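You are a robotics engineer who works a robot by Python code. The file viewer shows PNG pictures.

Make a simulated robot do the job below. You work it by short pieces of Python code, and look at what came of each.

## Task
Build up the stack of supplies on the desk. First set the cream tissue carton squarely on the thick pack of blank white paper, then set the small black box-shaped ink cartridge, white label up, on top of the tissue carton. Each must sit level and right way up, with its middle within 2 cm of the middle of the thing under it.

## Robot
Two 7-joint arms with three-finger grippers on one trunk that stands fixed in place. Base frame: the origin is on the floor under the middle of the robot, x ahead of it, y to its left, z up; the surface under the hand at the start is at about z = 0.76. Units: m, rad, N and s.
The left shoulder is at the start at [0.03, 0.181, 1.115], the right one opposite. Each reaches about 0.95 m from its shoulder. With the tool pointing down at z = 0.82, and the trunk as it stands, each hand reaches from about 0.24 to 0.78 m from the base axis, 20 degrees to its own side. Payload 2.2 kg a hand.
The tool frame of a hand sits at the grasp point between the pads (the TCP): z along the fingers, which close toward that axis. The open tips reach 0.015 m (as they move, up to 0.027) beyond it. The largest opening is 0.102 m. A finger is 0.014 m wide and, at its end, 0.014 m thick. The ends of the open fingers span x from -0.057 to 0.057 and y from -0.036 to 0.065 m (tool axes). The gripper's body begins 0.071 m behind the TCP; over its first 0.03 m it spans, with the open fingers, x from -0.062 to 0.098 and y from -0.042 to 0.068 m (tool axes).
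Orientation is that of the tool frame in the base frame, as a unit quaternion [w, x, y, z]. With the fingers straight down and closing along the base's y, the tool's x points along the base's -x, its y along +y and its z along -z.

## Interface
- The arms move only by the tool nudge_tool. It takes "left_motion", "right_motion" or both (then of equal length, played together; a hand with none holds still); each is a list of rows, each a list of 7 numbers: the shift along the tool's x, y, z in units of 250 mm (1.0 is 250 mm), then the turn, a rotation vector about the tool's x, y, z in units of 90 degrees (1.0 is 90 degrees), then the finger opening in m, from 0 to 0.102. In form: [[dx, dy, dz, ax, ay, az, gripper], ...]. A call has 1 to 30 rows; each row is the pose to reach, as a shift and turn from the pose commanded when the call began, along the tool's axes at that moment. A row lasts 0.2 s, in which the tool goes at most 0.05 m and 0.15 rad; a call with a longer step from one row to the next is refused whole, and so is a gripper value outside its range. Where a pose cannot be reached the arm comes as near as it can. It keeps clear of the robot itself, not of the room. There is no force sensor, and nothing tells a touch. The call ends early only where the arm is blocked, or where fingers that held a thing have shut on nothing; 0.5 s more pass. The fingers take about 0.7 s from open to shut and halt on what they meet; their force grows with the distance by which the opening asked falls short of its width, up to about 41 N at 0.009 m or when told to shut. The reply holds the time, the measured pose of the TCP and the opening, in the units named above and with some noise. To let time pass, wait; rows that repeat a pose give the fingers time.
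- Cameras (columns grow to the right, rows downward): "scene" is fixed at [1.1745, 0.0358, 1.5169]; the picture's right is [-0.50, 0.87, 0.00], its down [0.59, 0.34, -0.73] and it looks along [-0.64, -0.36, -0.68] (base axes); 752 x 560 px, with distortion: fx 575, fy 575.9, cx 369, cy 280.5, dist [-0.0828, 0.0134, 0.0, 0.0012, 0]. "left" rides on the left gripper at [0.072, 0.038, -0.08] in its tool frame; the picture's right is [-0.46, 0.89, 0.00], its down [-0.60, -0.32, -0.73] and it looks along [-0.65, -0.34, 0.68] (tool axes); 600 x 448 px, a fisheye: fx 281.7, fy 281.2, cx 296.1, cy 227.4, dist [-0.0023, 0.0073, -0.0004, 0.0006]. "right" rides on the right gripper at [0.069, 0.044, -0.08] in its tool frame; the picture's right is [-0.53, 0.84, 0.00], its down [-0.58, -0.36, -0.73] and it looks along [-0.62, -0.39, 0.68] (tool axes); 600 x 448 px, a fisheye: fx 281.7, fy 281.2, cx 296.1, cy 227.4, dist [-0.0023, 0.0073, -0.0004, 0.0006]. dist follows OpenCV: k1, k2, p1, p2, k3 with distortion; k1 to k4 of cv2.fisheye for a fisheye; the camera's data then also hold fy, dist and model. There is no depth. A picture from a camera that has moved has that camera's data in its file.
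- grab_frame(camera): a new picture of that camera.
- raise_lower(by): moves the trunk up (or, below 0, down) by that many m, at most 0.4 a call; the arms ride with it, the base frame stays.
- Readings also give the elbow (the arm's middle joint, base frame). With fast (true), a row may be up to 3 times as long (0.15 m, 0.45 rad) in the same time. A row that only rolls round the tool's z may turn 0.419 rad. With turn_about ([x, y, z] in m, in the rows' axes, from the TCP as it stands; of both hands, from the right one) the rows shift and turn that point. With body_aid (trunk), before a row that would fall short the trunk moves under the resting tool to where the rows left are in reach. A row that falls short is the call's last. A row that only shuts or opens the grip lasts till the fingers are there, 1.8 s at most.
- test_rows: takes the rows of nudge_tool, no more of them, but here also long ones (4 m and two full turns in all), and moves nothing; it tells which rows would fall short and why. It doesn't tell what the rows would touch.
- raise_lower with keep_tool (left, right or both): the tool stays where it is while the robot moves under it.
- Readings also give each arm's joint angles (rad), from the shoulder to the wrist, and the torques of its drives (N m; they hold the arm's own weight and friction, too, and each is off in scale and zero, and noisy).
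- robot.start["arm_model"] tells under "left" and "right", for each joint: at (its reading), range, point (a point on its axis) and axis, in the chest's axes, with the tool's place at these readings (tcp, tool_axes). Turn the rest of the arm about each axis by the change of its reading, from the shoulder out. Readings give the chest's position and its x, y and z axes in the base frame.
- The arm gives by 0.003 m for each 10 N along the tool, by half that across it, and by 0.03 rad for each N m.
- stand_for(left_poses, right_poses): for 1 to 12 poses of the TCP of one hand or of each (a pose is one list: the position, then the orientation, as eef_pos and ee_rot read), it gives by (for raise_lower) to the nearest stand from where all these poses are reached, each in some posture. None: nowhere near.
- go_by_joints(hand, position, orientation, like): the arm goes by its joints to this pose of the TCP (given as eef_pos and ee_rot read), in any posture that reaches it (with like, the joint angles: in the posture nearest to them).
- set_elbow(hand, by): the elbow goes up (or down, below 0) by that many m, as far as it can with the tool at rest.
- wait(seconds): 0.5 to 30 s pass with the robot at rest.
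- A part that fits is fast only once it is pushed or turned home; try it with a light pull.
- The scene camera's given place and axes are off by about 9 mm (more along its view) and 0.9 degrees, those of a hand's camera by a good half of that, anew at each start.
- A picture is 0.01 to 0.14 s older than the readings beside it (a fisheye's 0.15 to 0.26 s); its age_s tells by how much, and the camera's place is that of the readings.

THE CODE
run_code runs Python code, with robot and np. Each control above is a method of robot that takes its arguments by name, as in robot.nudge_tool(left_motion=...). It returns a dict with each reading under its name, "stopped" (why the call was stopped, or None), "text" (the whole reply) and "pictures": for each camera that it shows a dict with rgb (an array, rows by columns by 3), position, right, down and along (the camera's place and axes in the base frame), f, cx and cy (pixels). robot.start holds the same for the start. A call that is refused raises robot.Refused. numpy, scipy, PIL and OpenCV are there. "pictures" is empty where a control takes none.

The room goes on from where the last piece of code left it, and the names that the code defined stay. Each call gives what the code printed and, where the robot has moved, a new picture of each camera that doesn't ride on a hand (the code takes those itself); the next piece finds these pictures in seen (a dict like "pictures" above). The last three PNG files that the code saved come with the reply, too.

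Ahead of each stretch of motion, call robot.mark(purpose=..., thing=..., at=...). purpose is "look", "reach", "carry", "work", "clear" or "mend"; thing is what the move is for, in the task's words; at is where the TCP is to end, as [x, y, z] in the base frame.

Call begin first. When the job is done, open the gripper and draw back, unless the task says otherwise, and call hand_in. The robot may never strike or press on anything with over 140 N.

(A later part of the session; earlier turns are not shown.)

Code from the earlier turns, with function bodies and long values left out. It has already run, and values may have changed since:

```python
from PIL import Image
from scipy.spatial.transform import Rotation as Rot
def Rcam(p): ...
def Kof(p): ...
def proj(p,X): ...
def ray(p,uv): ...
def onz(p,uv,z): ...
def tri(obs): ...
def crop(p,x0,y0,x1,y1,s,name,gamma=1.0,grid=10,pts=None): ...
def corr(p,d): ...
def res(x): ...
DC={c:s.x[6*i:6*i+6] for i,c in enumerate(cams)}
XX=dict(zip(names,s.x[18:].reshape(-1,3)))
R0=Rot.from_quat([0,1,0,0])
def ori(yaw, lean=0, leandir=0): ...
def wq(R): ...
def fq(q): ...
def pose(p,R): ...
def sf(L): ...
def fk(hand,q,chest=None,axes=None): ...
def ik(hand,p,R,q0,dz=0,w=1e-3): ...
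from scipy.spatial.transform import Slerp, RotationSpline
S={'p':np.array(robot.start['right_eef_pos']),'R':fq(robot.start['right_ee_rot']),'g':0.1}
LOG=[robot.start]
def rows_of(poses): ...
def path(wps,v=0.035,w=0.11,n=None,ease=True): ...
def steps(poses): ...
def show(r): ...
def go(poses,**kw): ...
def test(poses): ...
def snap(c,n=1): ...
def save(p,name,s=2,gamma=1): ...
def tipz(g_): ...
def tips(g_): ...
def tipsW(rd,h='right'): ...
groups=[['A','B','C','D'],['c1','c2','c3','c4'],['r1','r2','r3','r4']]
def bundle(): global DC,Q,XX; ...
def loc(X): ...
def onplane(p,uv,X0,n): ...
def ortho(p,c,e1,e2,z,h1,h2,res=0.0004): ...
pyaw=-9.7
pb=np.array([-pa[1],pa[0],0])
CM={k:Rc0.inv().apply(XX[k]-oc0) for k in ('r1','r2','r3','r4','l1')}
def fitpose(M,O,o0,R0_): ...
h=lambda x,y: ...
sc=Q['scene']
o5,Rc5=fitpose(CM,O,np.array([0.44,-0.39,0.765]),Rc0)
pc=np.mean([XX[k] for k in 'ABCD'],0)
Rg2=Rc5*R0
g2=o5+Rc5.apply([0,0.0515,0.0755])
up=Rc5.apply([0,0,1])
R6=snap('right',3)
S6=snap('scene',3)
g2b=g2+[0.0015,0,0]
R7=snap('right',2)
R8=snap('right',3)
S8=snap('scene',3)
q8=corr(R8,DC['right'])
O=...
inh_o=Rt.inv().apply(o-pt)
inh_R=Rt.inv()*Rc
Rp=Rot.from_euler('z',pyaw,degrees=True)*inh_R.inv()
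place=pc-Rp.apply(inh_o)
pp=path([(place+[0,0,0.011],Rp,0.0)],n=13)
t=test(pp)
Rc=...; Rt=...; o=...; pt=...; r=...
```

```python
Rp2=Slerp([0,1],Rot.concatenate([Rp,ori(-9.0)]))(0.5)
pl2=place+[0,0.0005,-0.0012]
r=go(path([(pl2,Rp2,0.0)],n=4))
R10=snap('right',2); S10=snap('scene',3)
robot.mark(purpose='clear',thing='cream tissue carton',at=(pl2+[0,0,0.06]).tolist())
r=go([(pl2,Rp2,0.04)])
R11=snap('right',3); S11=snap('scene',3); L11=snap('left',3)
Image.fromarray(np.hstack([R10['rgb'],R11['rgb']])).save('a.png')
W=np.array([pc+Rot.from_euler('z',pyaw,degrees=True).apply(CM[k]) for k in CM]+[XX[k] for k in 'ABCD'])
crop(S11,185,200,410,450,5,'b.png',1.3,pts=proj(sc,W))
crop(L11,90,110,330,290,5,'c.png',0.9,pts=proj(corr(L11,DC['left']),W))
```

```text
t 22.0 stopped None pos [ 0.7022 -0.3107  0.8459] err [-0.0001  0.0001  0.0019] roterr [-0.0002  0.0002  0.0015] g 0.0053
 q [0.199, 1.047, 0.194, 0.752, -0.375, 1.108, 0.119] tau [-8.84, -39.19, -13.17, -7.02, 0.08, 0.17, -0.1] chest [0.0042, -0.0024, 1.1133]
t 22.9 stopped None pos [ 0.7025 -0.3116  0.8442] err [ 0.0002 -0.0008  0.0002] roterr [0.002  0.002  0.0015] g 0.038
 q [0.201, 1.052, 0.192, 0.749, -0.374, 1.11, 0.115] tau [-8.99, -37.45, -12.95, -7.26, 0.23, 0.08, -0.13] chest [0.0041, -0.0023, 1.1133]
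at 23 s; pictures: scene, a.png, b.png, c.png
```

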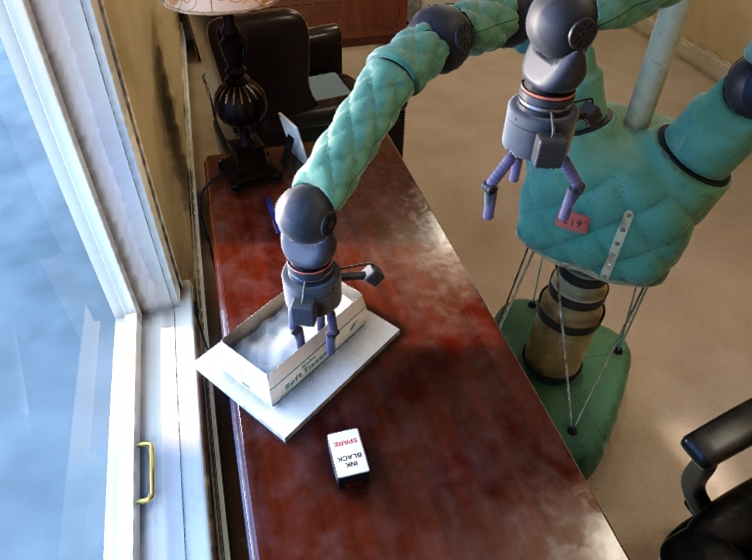

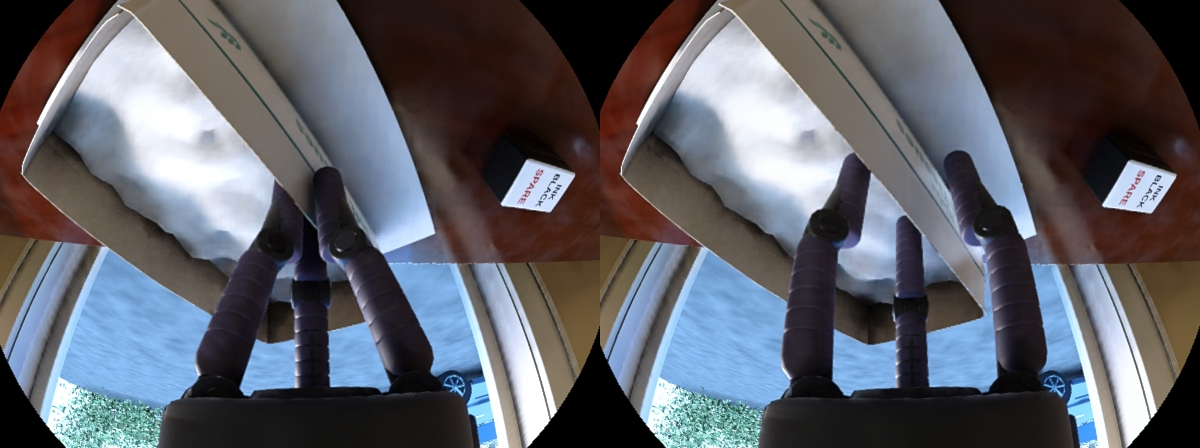

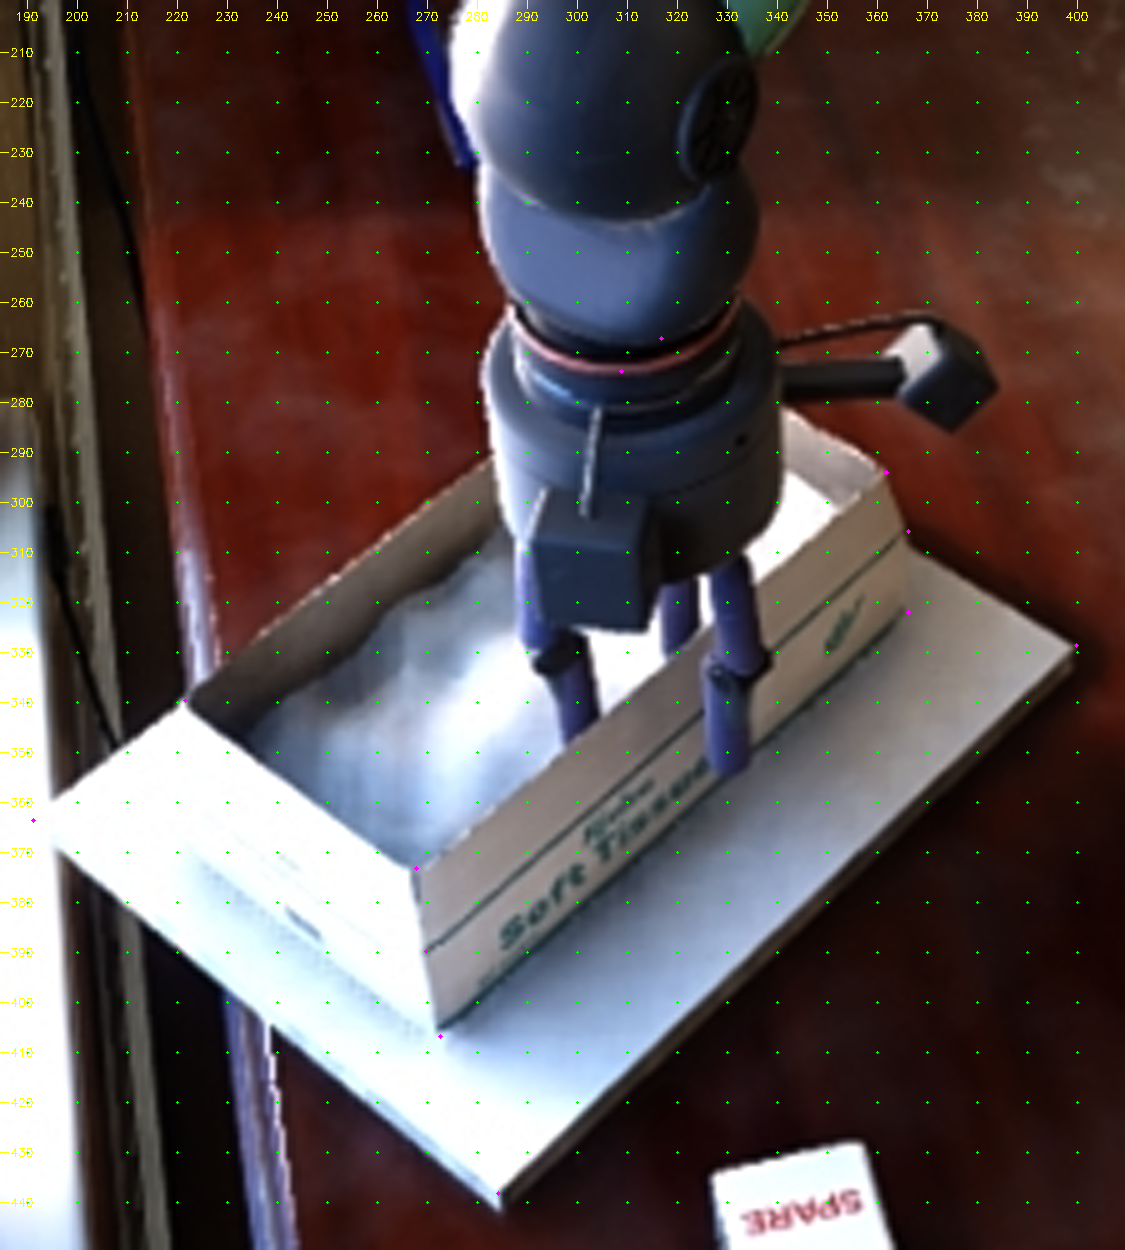

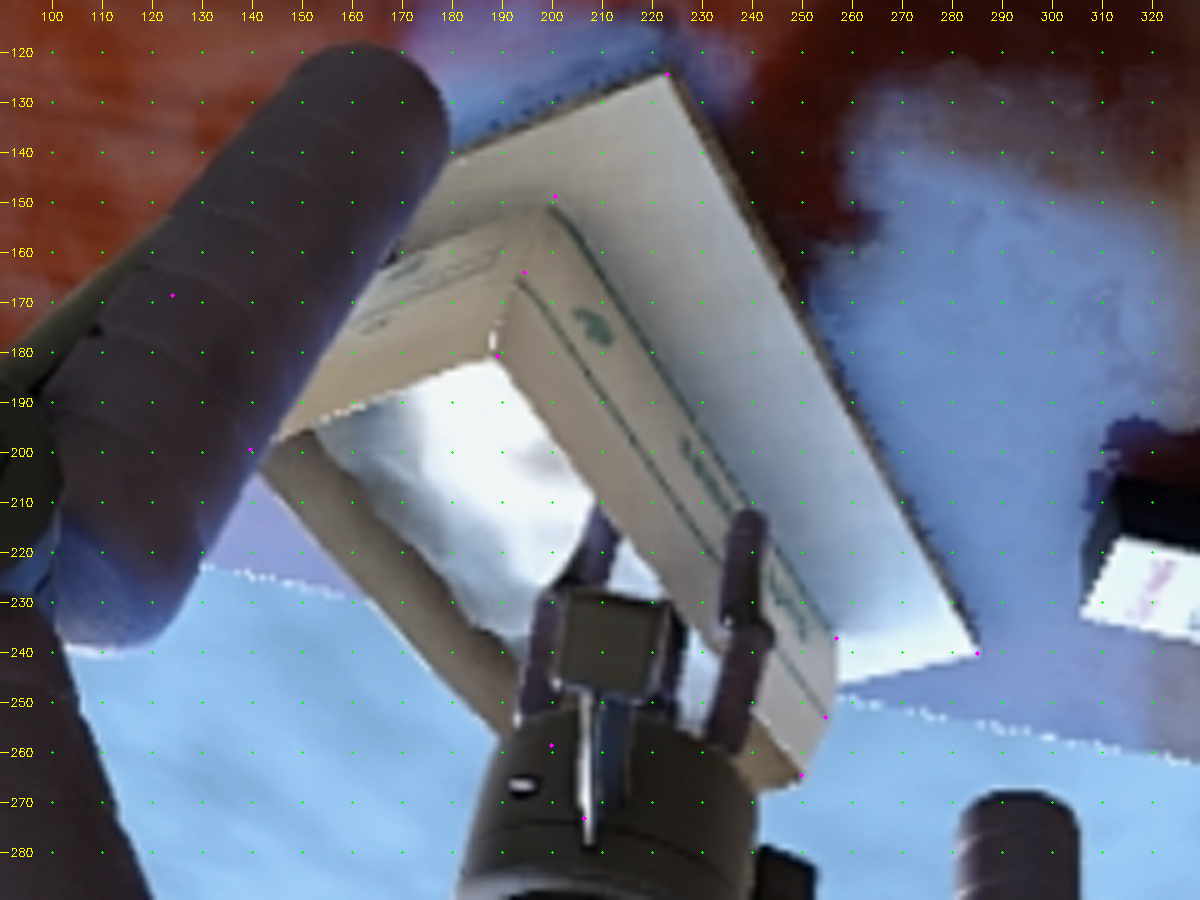

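```python
kc=np.mean([XX[k] for k in groups[1]],0); kyaw=44.6; zd=0.7600
def kgrasp(c,yaw,z0,lean,u0=0.005,w0=0.0115,roll=0):
    u=np.array([np.cos(np.radians(yaw)),np.sin(np.radians(yaw)),0])
    R=Rot.from_rotvec(u*np.radians(roll))*ori(yaw-90,lean,yaw)
    tip=c*[1,1,0]+u0*u+[0,0,z0+w0]
    return tip-R.apply([0,-0.017,0.026]),R
qn=np.array(r['right_joint angles'])
for dz in (0,0.13):
  for lean in (33,36,40,44):
    p_,R_=kgrasp(kc,kyaw,zd,lean)
    a_=R_.apply([0,0,1])
    t=robot.test_rows(right_motion=rows_of([(S['p']+[0,0,0.05],S['R'],0.04),(p_-0.09*a_+[0,0,dz+0.02],R_,0.08),(p_+[0,0,dz],R_,0.08)]))
    print(dz,lean,p_,t['text'],ik('right',p_,R_,qn,-dz))
```

```text
0 33 [ 0.836  -0.175   0.8026] right hand would fall short: row 3 (row 3: the arm is stretched; short by 0.01 m and 0.0 rad; the last pose is in reach with the trunk moved by -0.05 m; with body_aid the robot looks for a place from which the rows are in reach) (array([ 0.1624,  1.6873, -0.1995,  0.3106,  0.1631,  0.956 ,  0.4911]), np.float64(0.005173669357738807))
0 36 [ 0.8349 -0.1761  0.8025] every row is in reach (array([ 0.178 ,  1.6759, -0.1805,  0.3145,  0.2291,  0.9331,  0.4366]), np.float64(0.0002942925533248143))
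0 40 [ 0.8333 -0.1776  0.8023] every row is in reach (array([0.1987, 1.4792, 0.0408, 0.401 , 0.3511, 0.807 , 0.3153]), np.float64(1.0105265902205183e-05))
0 44 [ 0.8318 -0.1791  0.802 ] every row is in reach (array([0.2196, 1.4038, 0.1392, 0.4276, 0.4779, 0.7518, 0.1931]), np.float64(5.27234586717538e-06))
0.13 33 [ 0.836  -0.175   0.8026] every row is in reach (array([ 0.1016,  1.362 , -0.0485,  0.4021,  0.1286,  1.0387,  0.5757]), np.float64(1.922487533815443e-05))
0.13 36 [ 0.8349 -0.1761  0.8025] every row is in reach (array([0.1165, 1.2564, 0.0452, 0.4861, 0.1967, 0.9427, 0.515 ]), np.float64(6.367582495190008e-06))
0.13 40 [ 0.8333 -0.1776  0.8023] every row is in reach (array([0.1368, 1.1717, 0.1226, 0.5577, 0.2991, 0.8537, 0.4208]), np.float64(2.6422692502785313e-06))
0.13 44 [ 0.8318 -0.1791  0.802 ] every row is in reach (array([0.1572, 1.1101, 0.19  , 0.5998, 0.4145, 0.7904, 0.3124]), np.float64(4.120006169145282e-06))
at 23 s; pictures: scene
```

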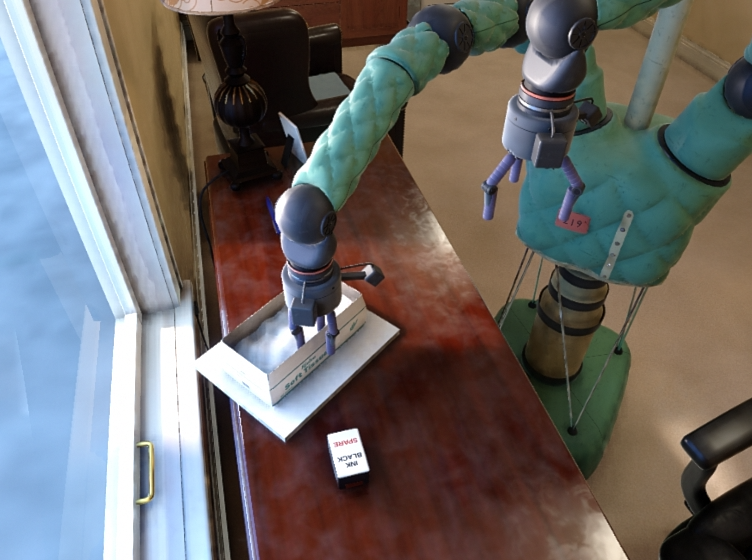

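```python
def simpath(poses,q,dz=0):
    out=[]
    for p_,R_,g_ in poses:
        q,e=ik('right',np.array(p_),R_,q,dz); out.append((q,e))
    return out
def withS(p,R,g_,fn):
    old=dict(S); S.update(p=np.array(p),R=R,g=g_)
    try: return fn()
    finally: S.update(old)
for dz,lean in ((0,40),(0,38),(-0.1,35),(-0.1,38)):
    pg,Rk=kgrasp(kc,kyaw,zd,lean); pq,Rq=kgrasp(pc,pyaw,0.81,lean)
    a_=Rk.apply([0,0,1])
    p1=path([(S['p']+[0,0,0.045],S['R'],0.045),(pg-0.075*a_,Rk,0.08),(pg,Rk,0.08)])
    p2=withS(pg,Rk,0,lambda:path([(pg+[-0.015,-0.015,0.06],Rk,0),(pg+[-0.04,-0.05,0.105],Rk,0),(pq+[0,0,0.055],Rq,0),(pq,Rq,0)]))
    o_=simpath(p1+p2,qn,dz)
    print('dz',dz,'lean',lean,len(p1),len(p2))
    for (q,e),x in list(zip(o_,p1+p2))[::2]+[(o_[-1],p2[-1])]: print('  ',np.round(x[0],3),np.round(q,2),round(e,4))
    if dz==0: test((p1+p2)[:30])
```

```text
dz 0 lean 40 16 18
   [ 0.702 -0.311  0.849] [ 0.2   1.08  0.17  0.72 -0.37  1.13  0.11] 0.0
   [ 0.702 -0.311  0.888] [ 0.18  1.02  0.16  0.74 -0.36  1.18  0.11] 0.0
   [ 0.709 -0.304  0.888] [ 0.19  1.02  0.17  0.74 -0.29  1.15  0.13] 0.0
   [ 0.729 -0.283  0.884] [ 0.22  1.    0.19  0.76 -0.08  1.02  0.19] 0.0
   [ 0.757 -0.254  0.876] [0.25 0.98 0.24 0.78 0.19 0.83 0.21] 0.0
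   [ 0.787 -0.224  0.865] [0.24 1.03 0.27 0.75 0.4  0.71 0.2 ] 0.0
   [ 0.815 -0.196  0.839] [0.21 1.22 0.19 0.6  0.39 0.73 0.25] 0.0
   [ 0.831 -0.18   0.806] [0.2  1.44 0.06 0.44 0.36 0.79 0.3 ] 0.0
   [ 0.833 -0.178  0.807] [0.2  1.46 0.05 0.43 0.35 0.8  0.31] 0.0
   [ 0.826 -0.184  0.838] [0.19 1.3  0.12 0.54 0.36 0.76 0.3 ] 0.0
   [ 0.805 -0.211  0.894] [0.21 1.07 0.2  0.73 0.38 0.74 0.27] 0.0
   [ 0.776 -0.252  0.907] [0.26 0.9  0.27 0.88 0.42 0.67 0.22] 0.0
   [ 0.745 -0.294  0.907] [0.3  0.71 0.38 1.09 0.45 0.42 0.33] 0.0
   [ 0.716 -0.332  0.907] [0.31 0.61 0.36 1.32 0.17 0.13 0.84] 0.0
   [ 0.697 -0.357  0.907] [ 0.3   0.25  1.09  0.82 -0.63  0.22  1.82] 0.0
   [ 0.694 -0.362  0.897] [ 0.3   0.23  1.2   0.72 -0.73  0.24  1.96] 0.0
   [ 0.694 -0.362  0.857] [ 0.32  0.3   1.25  0.64 -0.78  0.21  2.  ] 0.0
   [ 0.694 -0.362  0.852] [ 0.33  0.31  1.25  0.62 -0.79  0.2   2.  ] 0.0
(30, np.float64(0.039264400066111434), 0.16539094613512123)
every row is in reach
dz 0 lean 38 16 18
   [ 0.702 -0.311  0.849] [ 0.2   1.08  0.17  0.72 -0.37  1.13  0.11] 0.0
   [ 0.702 -0.311  0.887] [ 0.18  1.02  0.16  0.74 -0.36  1.18  0.11] 0.0
   [ 0.709 -0.304  0.888] [ 0.19  1.02  0.16  0.74 -0.3   1.15  0.13] 0.0
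   [ 0.73  -0.282  0.884] [ 0.22  1.01  0.19  0.75 -0.1   1.03  0.2 ] 0.0
   [ 0.759 -0.252  0.877] [0.24 1.   0.23 0.76 0.15 0.85 0.25] 0.0
   [ 0.79  -0.221  0.867] [0.22 1.05 0.25 0.73 0.33 0.73 0.26] 0.0
   [ 0.817 -0.194  0.84 ] [0.2  1.25 0.16 0.57 0.32 0.76 0.32] 0.0
   [ 0.832 -0.179  0.806] [0.19 1.49 0.02 0.4  0.3  0.83 0.37] 0.0
   [ 0.833 -0.177  0.807] [ 0.19  1.51 -0.    0.39  0.29  0.84  0.37] 0.0
   [ 0.827 -0.183  0.838] [0.18 1.33 0.09 0.52 0.3  0.79 0.36] 0.0
   [ 0.806 -0.21   0.894] [0.2  1.09 0.16 0.72 0.32 0.77 0.33] 0.0
   [ 0.777 -0.251  0.907] [0.25 0.92 0.24 0.88 0.36 0.69 0.28] 0.0
   [ 0.745 -0.293  0.907] [0.29 0.73 0.34 1.1  0.35 0.44 0.43] 0.0
   [ 0.717 -0.332  0.907] [ 0.3   0.59  0.4   1.26 -0.01  0.19  1.03] 0.0
   [ 0.698 -0.357  0.907] [ 0.29  0.32  0.94  0.93 -0.66  0.24  1.86] 0.0
   [ 0.695 -0.362  0.897] [ 0.3   0.29  1.04  0.84 -0.76  0.26  1.99] 0.0
   [ 0.695 -0.362  0.857] [ 0.32  0.35  1.1   0.76 -0.82  0.22  2.04] 0.0
   [ 0.695 -0.362  0.852] [ 0.32  0.36  1.11  0.74 -0.83  0.21  2.05] 0.0
(30, np.float64(0.039259437701486724), 0.1653909461351218)
every row is in reach
dz -0.1 lean 35 15 18
   [ 0.702 -0.311  0.85 ] [ 0.15  0.97  0.13  0.74 -0.35  1.28  0.1 ] 0.0
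   [ 0.702 -0.311  0.889] [ 0.13  0.95  0.09  0.72 -0.35  1.35  0.1 ] 0.0
   [ 0.712 -0.301  0.888] [ 0.14  0.95  0.09  0.71 -0.27  1.31  0.15] 0.0
   [ 0.739 -0.273  0.883] [ 0.16  0.94  0.12  0.73 -0.07  1.17  0.29] 0.0
   [ 0.773 -0.238  0.876] [0.17 0.93 0.17 0.75 0.12 0.97 0.41] 0.0
   [ 0.805 -0.206  0.864] [0.14 1.01 0.16 0.69 0.2  0.89 0.48] 0.0
   [ 0.827 -0.183  0.822] [0.13 1.22 0.08 0.53 0.19 0.91 0.5 ] 0.0
   [ 0.835 -0.176  0.803] [0.13 1.33 0.03 0.45 0.18 0.94 0.51] 0.0
   [ 0.832 -0.178  0.819] [0.12 1.27 0.05 0.49 0.18 0.94 0.52] 0.0
   [ 0.82  -0.191  0.862] [0.12 1.12 0.09 0.59 0.18 0.93 0.52] 0.0
   [ 0.792 -0.23   0.908] [0.16 0.93 0.14 0.74 0.2  0.94 0.48] 0.0
   [ 0.762 -0.271  0.908] [0.2  0.73 0.23 0.95 0.18 0.76 0.56] 0.0
   [ 0.732 -0.313  0.908] [0.23 0.54 0.33 1.15 0.01 0.52 0.93] 0.0
   [ 0.708 -0.347  0.908] [ 0.23  0.41  0.44  1.22 -0.38  0.41  1.54] 0.0
   [ 0.697 -0.362  0.908] [ 0.22  0.34  0.55  1.2  -0.62  0.42  1.89] 0.0
   [ 0.696 -0.362  0.873] [ 0.24  0.36  0.59  1.18 -0.68  0.37  1.95] 0.0
   [ 0.696 -0.362  0.853] [ 0.26  0.38  0.62  1.16 -0.72  0.34  1.98] 0.0
   [ 0.696 -0.362  0.853] [ 0.26  0.38  0.62  1.16 -0.72  0.34  1.98] 0.0
dz -0.1 lean 38 16 18
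   [ 0.702 -0.311  0.849] [ 0.15  0.97  0.13  0.74 -0.35  1.28  0.1 ] 0.0
   [ 0.702 -0.311  0.887] [ 0.13  0.95  0.1   0.72 -0.35  1.35  0.1 ] 0.0
   [ 0.709 -0.304  0.888] [ 0.14  0.95  0.1   0.72 -0.28  1.32  0.13] 0.0
   [ 0.73  -0.282  0.884] [ 0.17  0.92  0.13  0.74 -0.1   1.19  0.24] 0.0
   [ 0.759 -0.252  0.877] [0.19 0.89 0.18 0.79 0.12 0.98 0.33] 0.0
   [ 0.79  -0.221  0.867] [0.17 0.92 0.21 0.78 0.27 0.83 0.38] 0.0
   [ 0.817 -0.194  0.84 ] [0.15 1.08 0.16 0.65 0.27 0.84 0.42] 0.0
   [ 0.832 -0.179  0.806] [0.14 1.23 0.1  0.53 0.26 0.86 0.44] 0.0
   [ 0.833 -0.177  0.807] [0.14 1.24 0.09 0.52 0.26 0.86 0.44] 0.0
   [ 0.827 -0.183  0.838] [0.13 1.15 0.11 0.59 0.26 0.87 0.45] 0.0
   [ 0.806 -0.21   0.894] [0.15 0.97 0.15 0.72 0.26 0.89 0.44] 0.0
   [ 0.777 -0.251  0.907] [0.2  0.8  0.21 0.87 0.28 0.82 0.42] 0.0
   [ 0.745 -0.293  0.907] [0.23 0.6  0.31 1.1  0.22 0.58 0.61] 0.0
   [ 0.717 -0.332  0.907] [ 0.24  0.44  0.4   1.25 -0.11  0.36  1.16] 0.0
   [ 0.698 -0.357  0.907] [ 0.23  0.3   0.61  1.19 -0.59  0.34  1.82] 0.0
   [ 0.695 -0.362  0.897] [ 0.23  0.28  0.67  1.16 -0.7   0.34  1.97] 0.0
   [ 0.695 -0.362  0.857] [ 0.26  0.3   0.75  1.12 -0.79  0.29  2.04] 0.0
   [ 0.695 -0.362  0.852] [ 0.26  0.31  0.76  1.11 -0.8   0.28  2.05] 0.0
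at 23 s; pictures: scene
```

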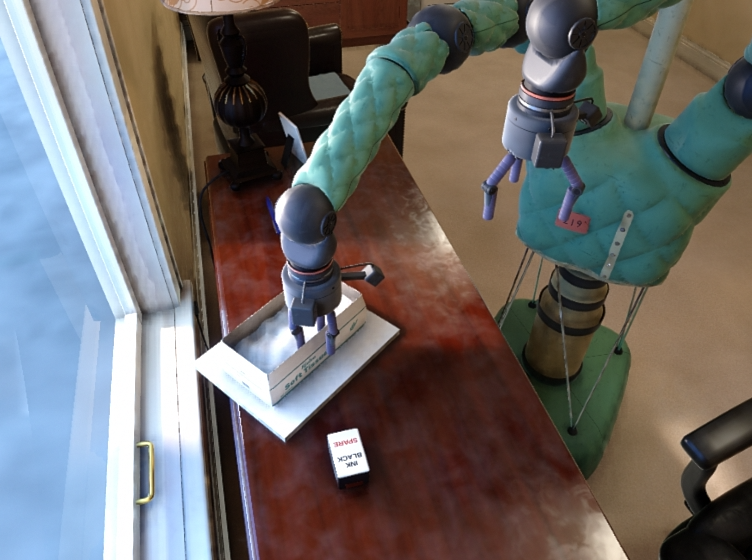

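```python
lean=35
pg,Rk=kgrasp(kc,kyaw,zd,lean); a_=Rk.apply([0,0,1]); print(pg)
p1=path([(S['p']+[0,0,0.052],S['R'],0.04),(pg-0.075*a_,Rk,0.08)],n=13)
Rpap=Rot.from_euler('z',pyaw,degrees=True)
for p_,R_,g_ in p1:
    T=Rpap.inv().apply(p_+R_.apply(tips(g_))-pc); print(np.round(T[:,1:],3).tolist(),round(g_,3))
t=test(p1)
if 'every row' in t['text'] and steps(p1)[2]<0.148:
    robot.mark(purpose='reach',thing='black ink cartridge',at=pg.tolist())
    r=go(p1)
    if not r['stopped']:
        r=robot.raise_lower(by=-0.12,keep_tool='right'); LOG.append(r); show(r); print(r['text'])
R12=snap('right',3); S12=snap('scene',3); L12=snap('left',3)
K=np.array([XX[k] for k in groups[1]])
crop(R12,0,0,600,448,2,'a.png',0.7,grid=0,pts=proj(corr(R12,DC['right']),K))
save(L12,'b.png',2,0.8)
```

```text
[ 0.8353 -0.1757  0.8025]
[[0.079, 0.053], [0.038, 0.053], [0.039, 0.053]] 0.04
[[0.079, 0.074], [0.038, 0.074], [0.039, 0.073]] 0.04
[[0.079, 0.098], [0.038, 0.098], [0.039, 0.097]] 0.04
[[0.081, 0.099], [0.04, 0.098], [0.04, 0.098]] 0.04
[[0.087, 0.099], [0.046, 0.097], [0.045, 0.098]] 0.042
[[0.099, 0.1], [0.057, 0.096], [0.053, 0.097]] 0.045
[[0.115, 0.101], [0.072, 0.093], [0.065, 0.094]] 0.049
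[[0.134, 0.101], [0.092, 0.088], [0.079, 0.091]] 0.055
[[0.156, 0.102], [0.116, 0.082], [0.095, 0.085]] 0.061
[[0.18, 0.102], [0.144, 0.075], [0.114, 0.078]] 0.068
[[0.199, 0.103], [0.169, 0.068], [0.13, 0.07]] 0.075
[[0.21, 0.103], [0.185, 0.064], [0.139, 0.064]] 0.079
[[0.214, 0.102], [0.19, 0.062], [0.143, 0.062]] 0.08
(13, np.float64(0.027463137813138624), 0.15781559079233248)
every row is in reach
at 23 s; pictures: scene, a.png, b.png
```

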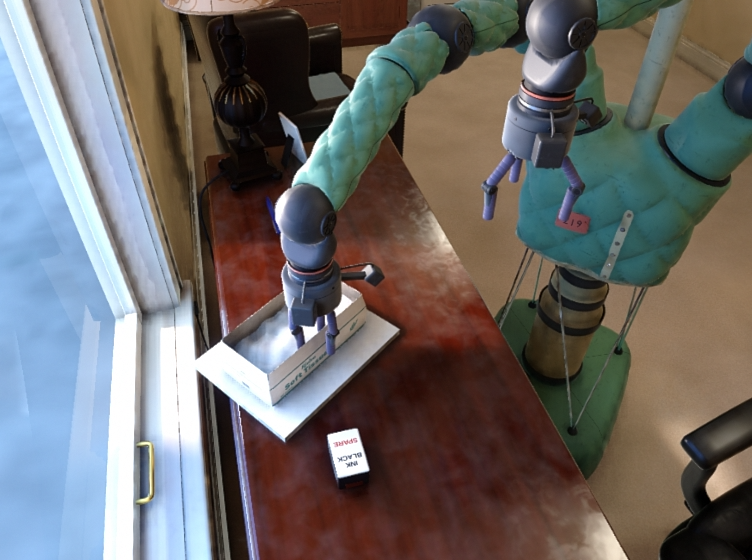

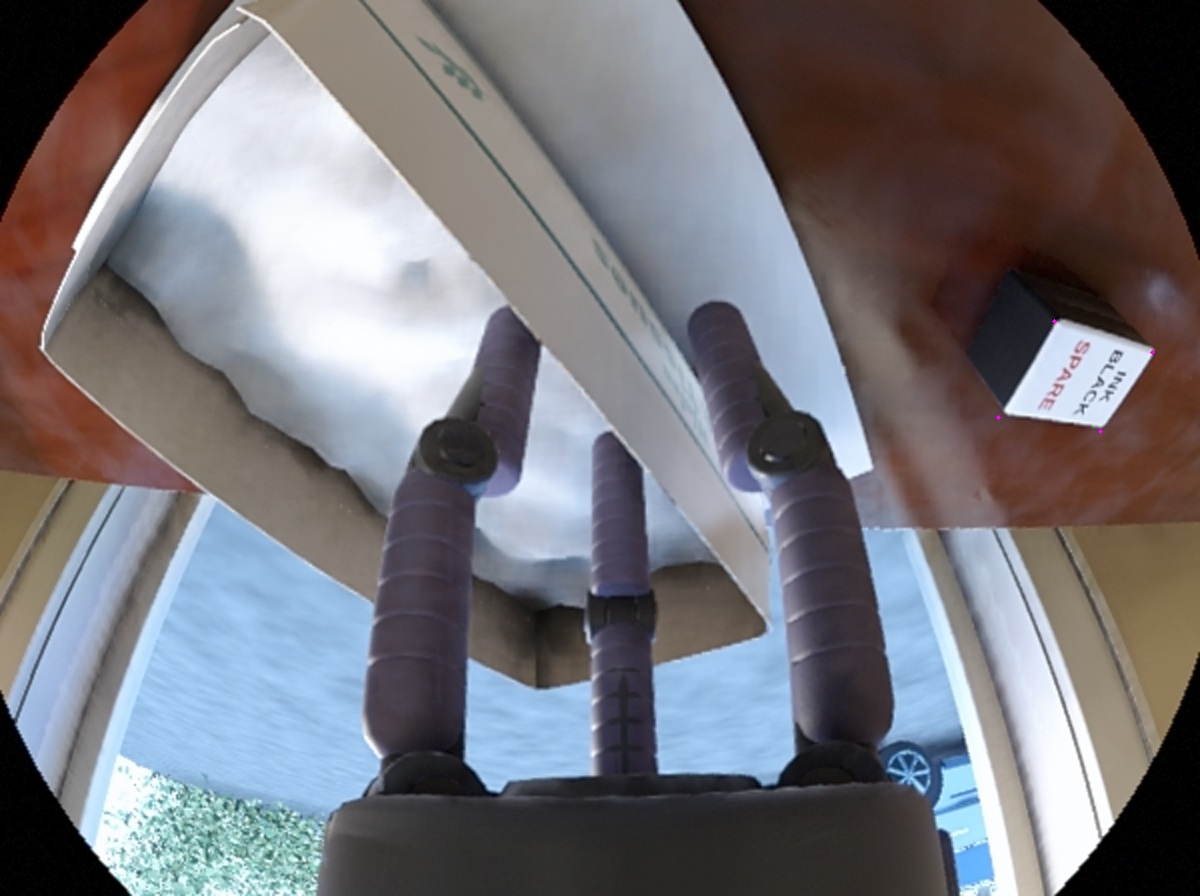

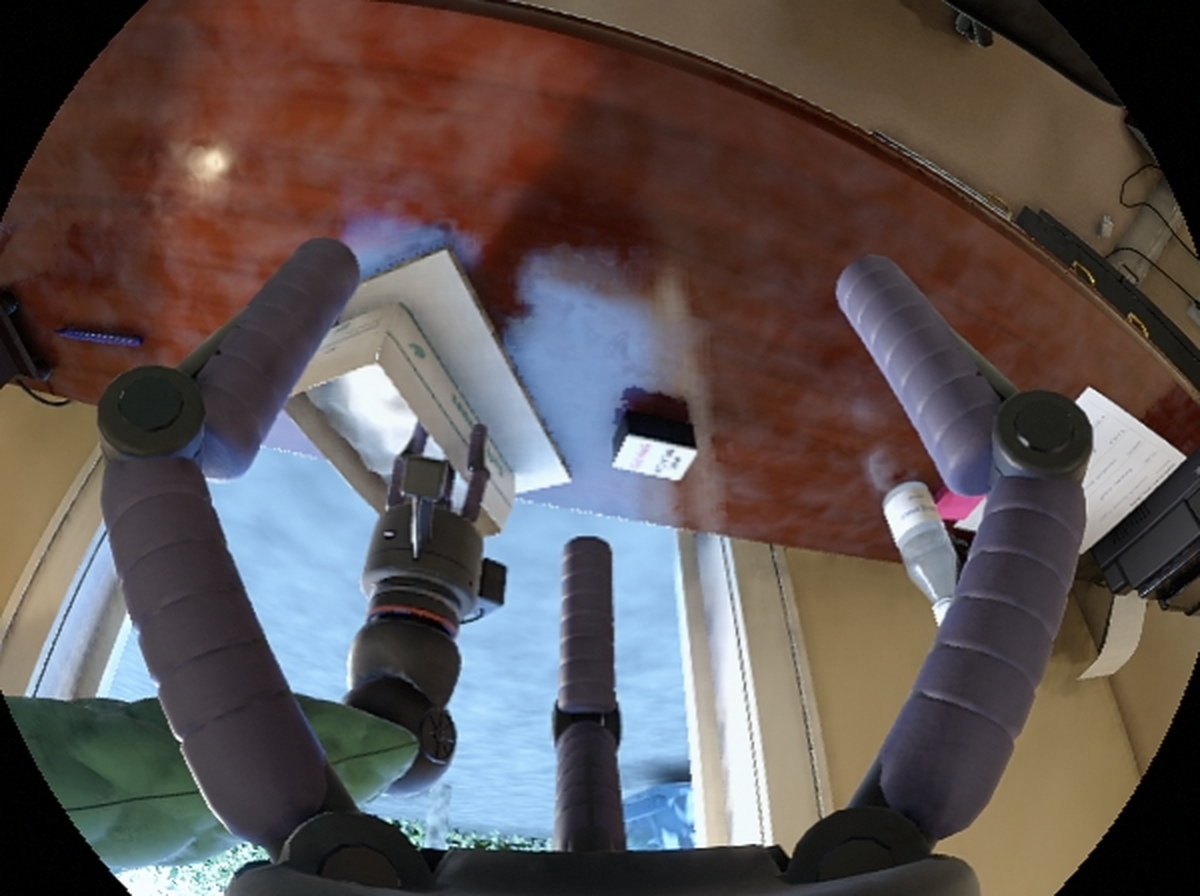

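```python
p1=path([(S['p']+[0,0,0.052],S['R'],0.04),(pg-0.075*a_,Rk,0.08)],n=15)
t=test(p1)
if 'every row' in t['text'] and steps(p1)[2]<0.148:
    robot.mark(purpose='reach',thing='black ink cartridge',at=pg.tolist())
    r=go(p1)
    if not r['stopped']:
        r=robot.raise_lower(by=-0.12,keep_tool='right'); LOG.append(r); show(r); print(r['text'])
R12=snap('right',3); S12=snap('scene',3); L12=snap('left',3)
crop(R12,0,0,600,448,2,'a.png',0.7,grid=0,pts=proj(corr(R12,DC['right']),K))
crop(L12,0,0,600,448,2,'b.png',0.7,grid=0,pts=proj(corr(L12,DC['left']),np.r_[K,tipsW(r)]))
crop(S12,270,360,410,500,7,'c.png',0.7,pts=proj(sc,np.r_[K,tipsW(r)]))
```

```text
(15, np.float64(0.023592797654410268), 0.13484757659873423)
every row is in reach
t 26.4 stopped None pos [ 0.8047 -0.2084  0.8641] err [ 0.0001 -0.0025  0.0001] roterr [-0.0028  0.0006  0.0017] g 0.0771
 q [0.19, 1.114, 0.215, 0.66, 0.25, 0.768, 0.377] tau [-8.92, -37.9, -13.58, -8.15, 0.98, -0.07, -0.12] chest [0.0042, -0.0022, 1.1133]
t 28.8 stopped None pos [ 0.8057 -0.2071  0.8654] err [ 0.0011 -0.0012  0.0014] roterr [-0.0018 -0.0019  0.0013] g 0.0771
 q [0.129, 0.977, 0.138, 0.723, 0.192, 0.901, 0.492] tau [-9.19, -37.18, -13.46, -8.21, 1.03, -0.23, -0.12] chest [0.0036, -0.0015, 0.9928]
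t: 28.8
left_eef_pos: [0.5288, -0.0845, 0.9601]
left_ee_rot: [-0.002, -0.001, 1.0, 0.001]
left_gripper_width: 0.1001
left_joint angles: [-0.569, 0.628, 0.216, 1.295, -0.314, 1.213, 0.71]
left_joint torques: [-3.83, -21.05, -15.23, -7.55, -0.1, -0.1, 0.13]
left_elbow: [0.2621, 0.1252, 1.2789]
right_eef_pos: [0.8057, -0.2071, 0.8654]
right_ee_rot: [0.117, 0.367, 0.88, 0.277]
right_gripper_width: 0.0771
right_joint angles: [0.129, 0.977, 0.138, 0.723, 0.192, 0.901, 0.492]
right_joint torques: [-9.19, -37.18, -13.46, -8.21, 1.03, -0.23, -0.12]
right_elbow: [0.3686, -0.2739, 1.1233]
trunk travel left (down, up): [-0.079, 0.461]
chest position: [0.0036, -0.0015, 0.9928]
chest axes: [[1.0, 0.0, -0.004], [0.0, 1.0, 0.0012], [0.004, -0.0012, 1.0]]
at 29 s; pictures: scene, a.png, b.png, c.png
```

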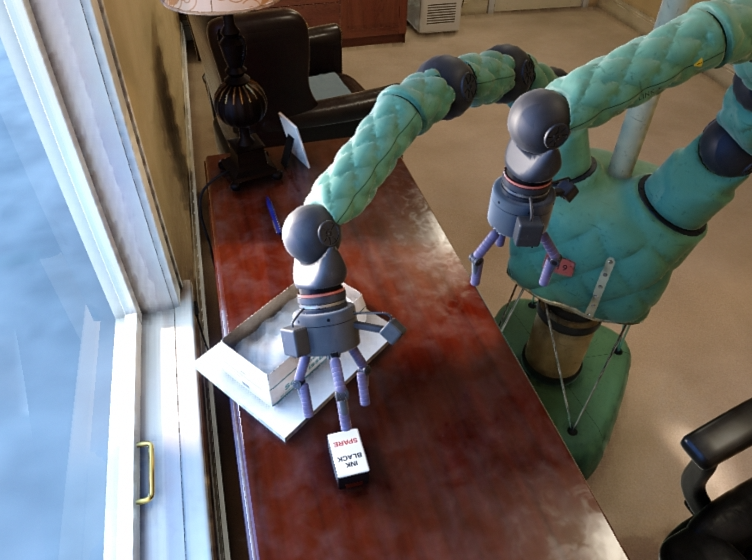

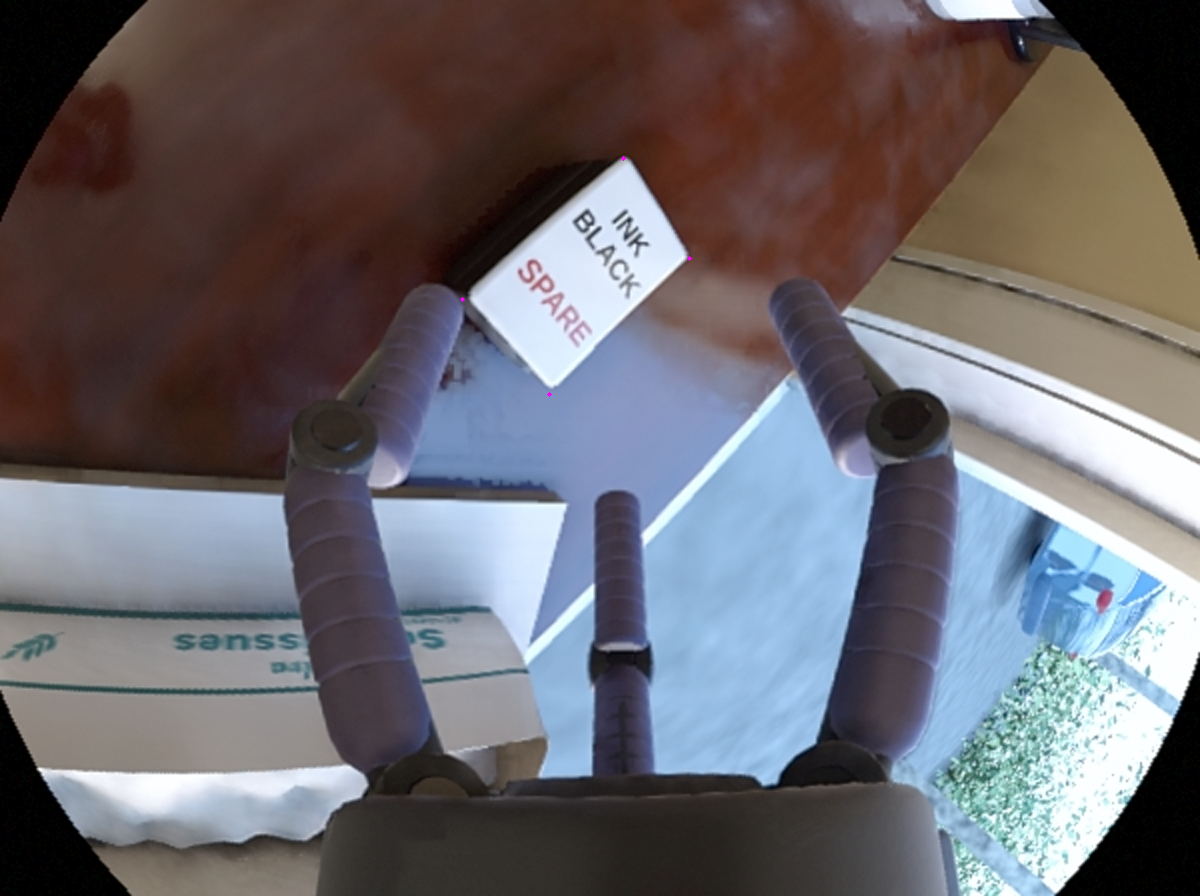

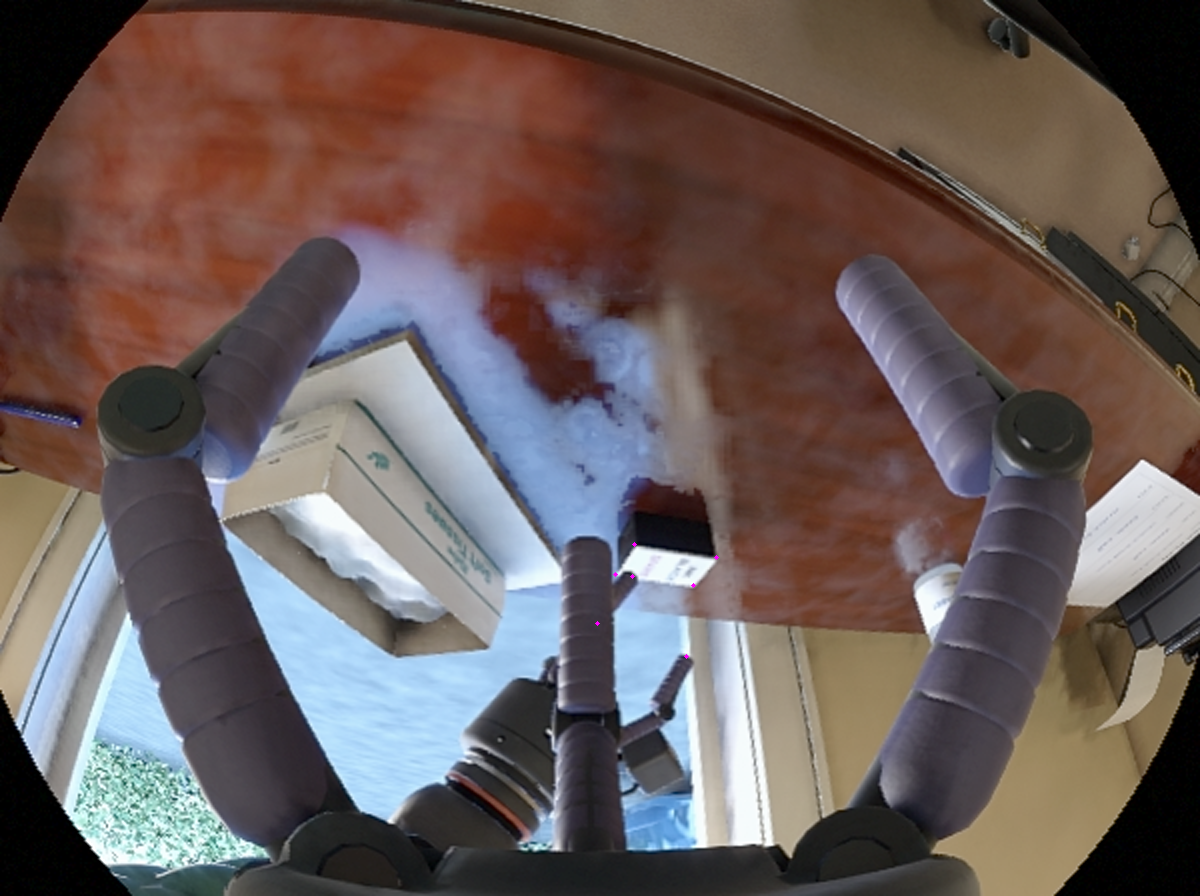

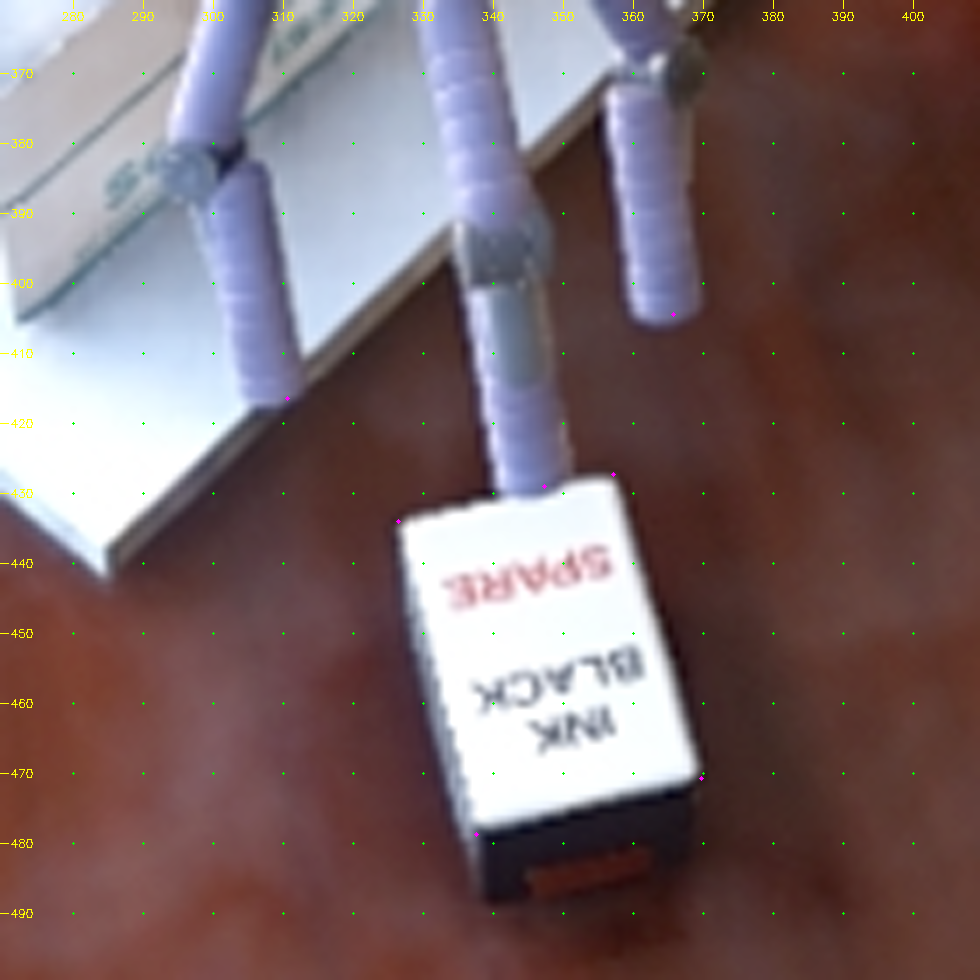

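```python
pg2=pg+0.0012*np.array([-0.7,0.71,0])+[-0.0008,0.001,-0.001]
pp=path([(pg2,Rk,0.076)],n=6); t=test(pp)
if 'every row' in t['text']: r=go(pp)
R13=snap('right',3); S13=snap('scene',3); L13=snap('left',3)
crop(R13,0,0,600,448,2,'a.png',0.7,grid=0,pts=proj(corr(R13,DC['right']),K))
crop(L13,280,230,400,340,8,'b.png',0.6,pts=proj(corr(L13,DC['left']),np.r_[K,tipsW(r)]))
crop(S13,280,380,420,510,7,'c.png',0.7,pts=proj(sc,np.r_[K,tipsW(r)]))
```

```text
(6, np.float64(0.016874857205948387), 1.1188630228279524e-16)
every row is in reach
t 30.9 stopped None pos [ 0.8339 -0.1753  0.8029] err [ 0.0003 -0.0014  0.0014] roterr [ 0.0007  0.0024 -0.0076] g 0.074
 q [0.113, 1.232, 0.061, 0.525, 0.178, 0.916, 0.529] tau [-9.98, -40.2, -13.83, -7.91, 0.93, -0.23, -0.09] chest [0.0037, -0.0014, 0.9927]
at 31 s; pictures: scene, a.png, b.png, c.png
```

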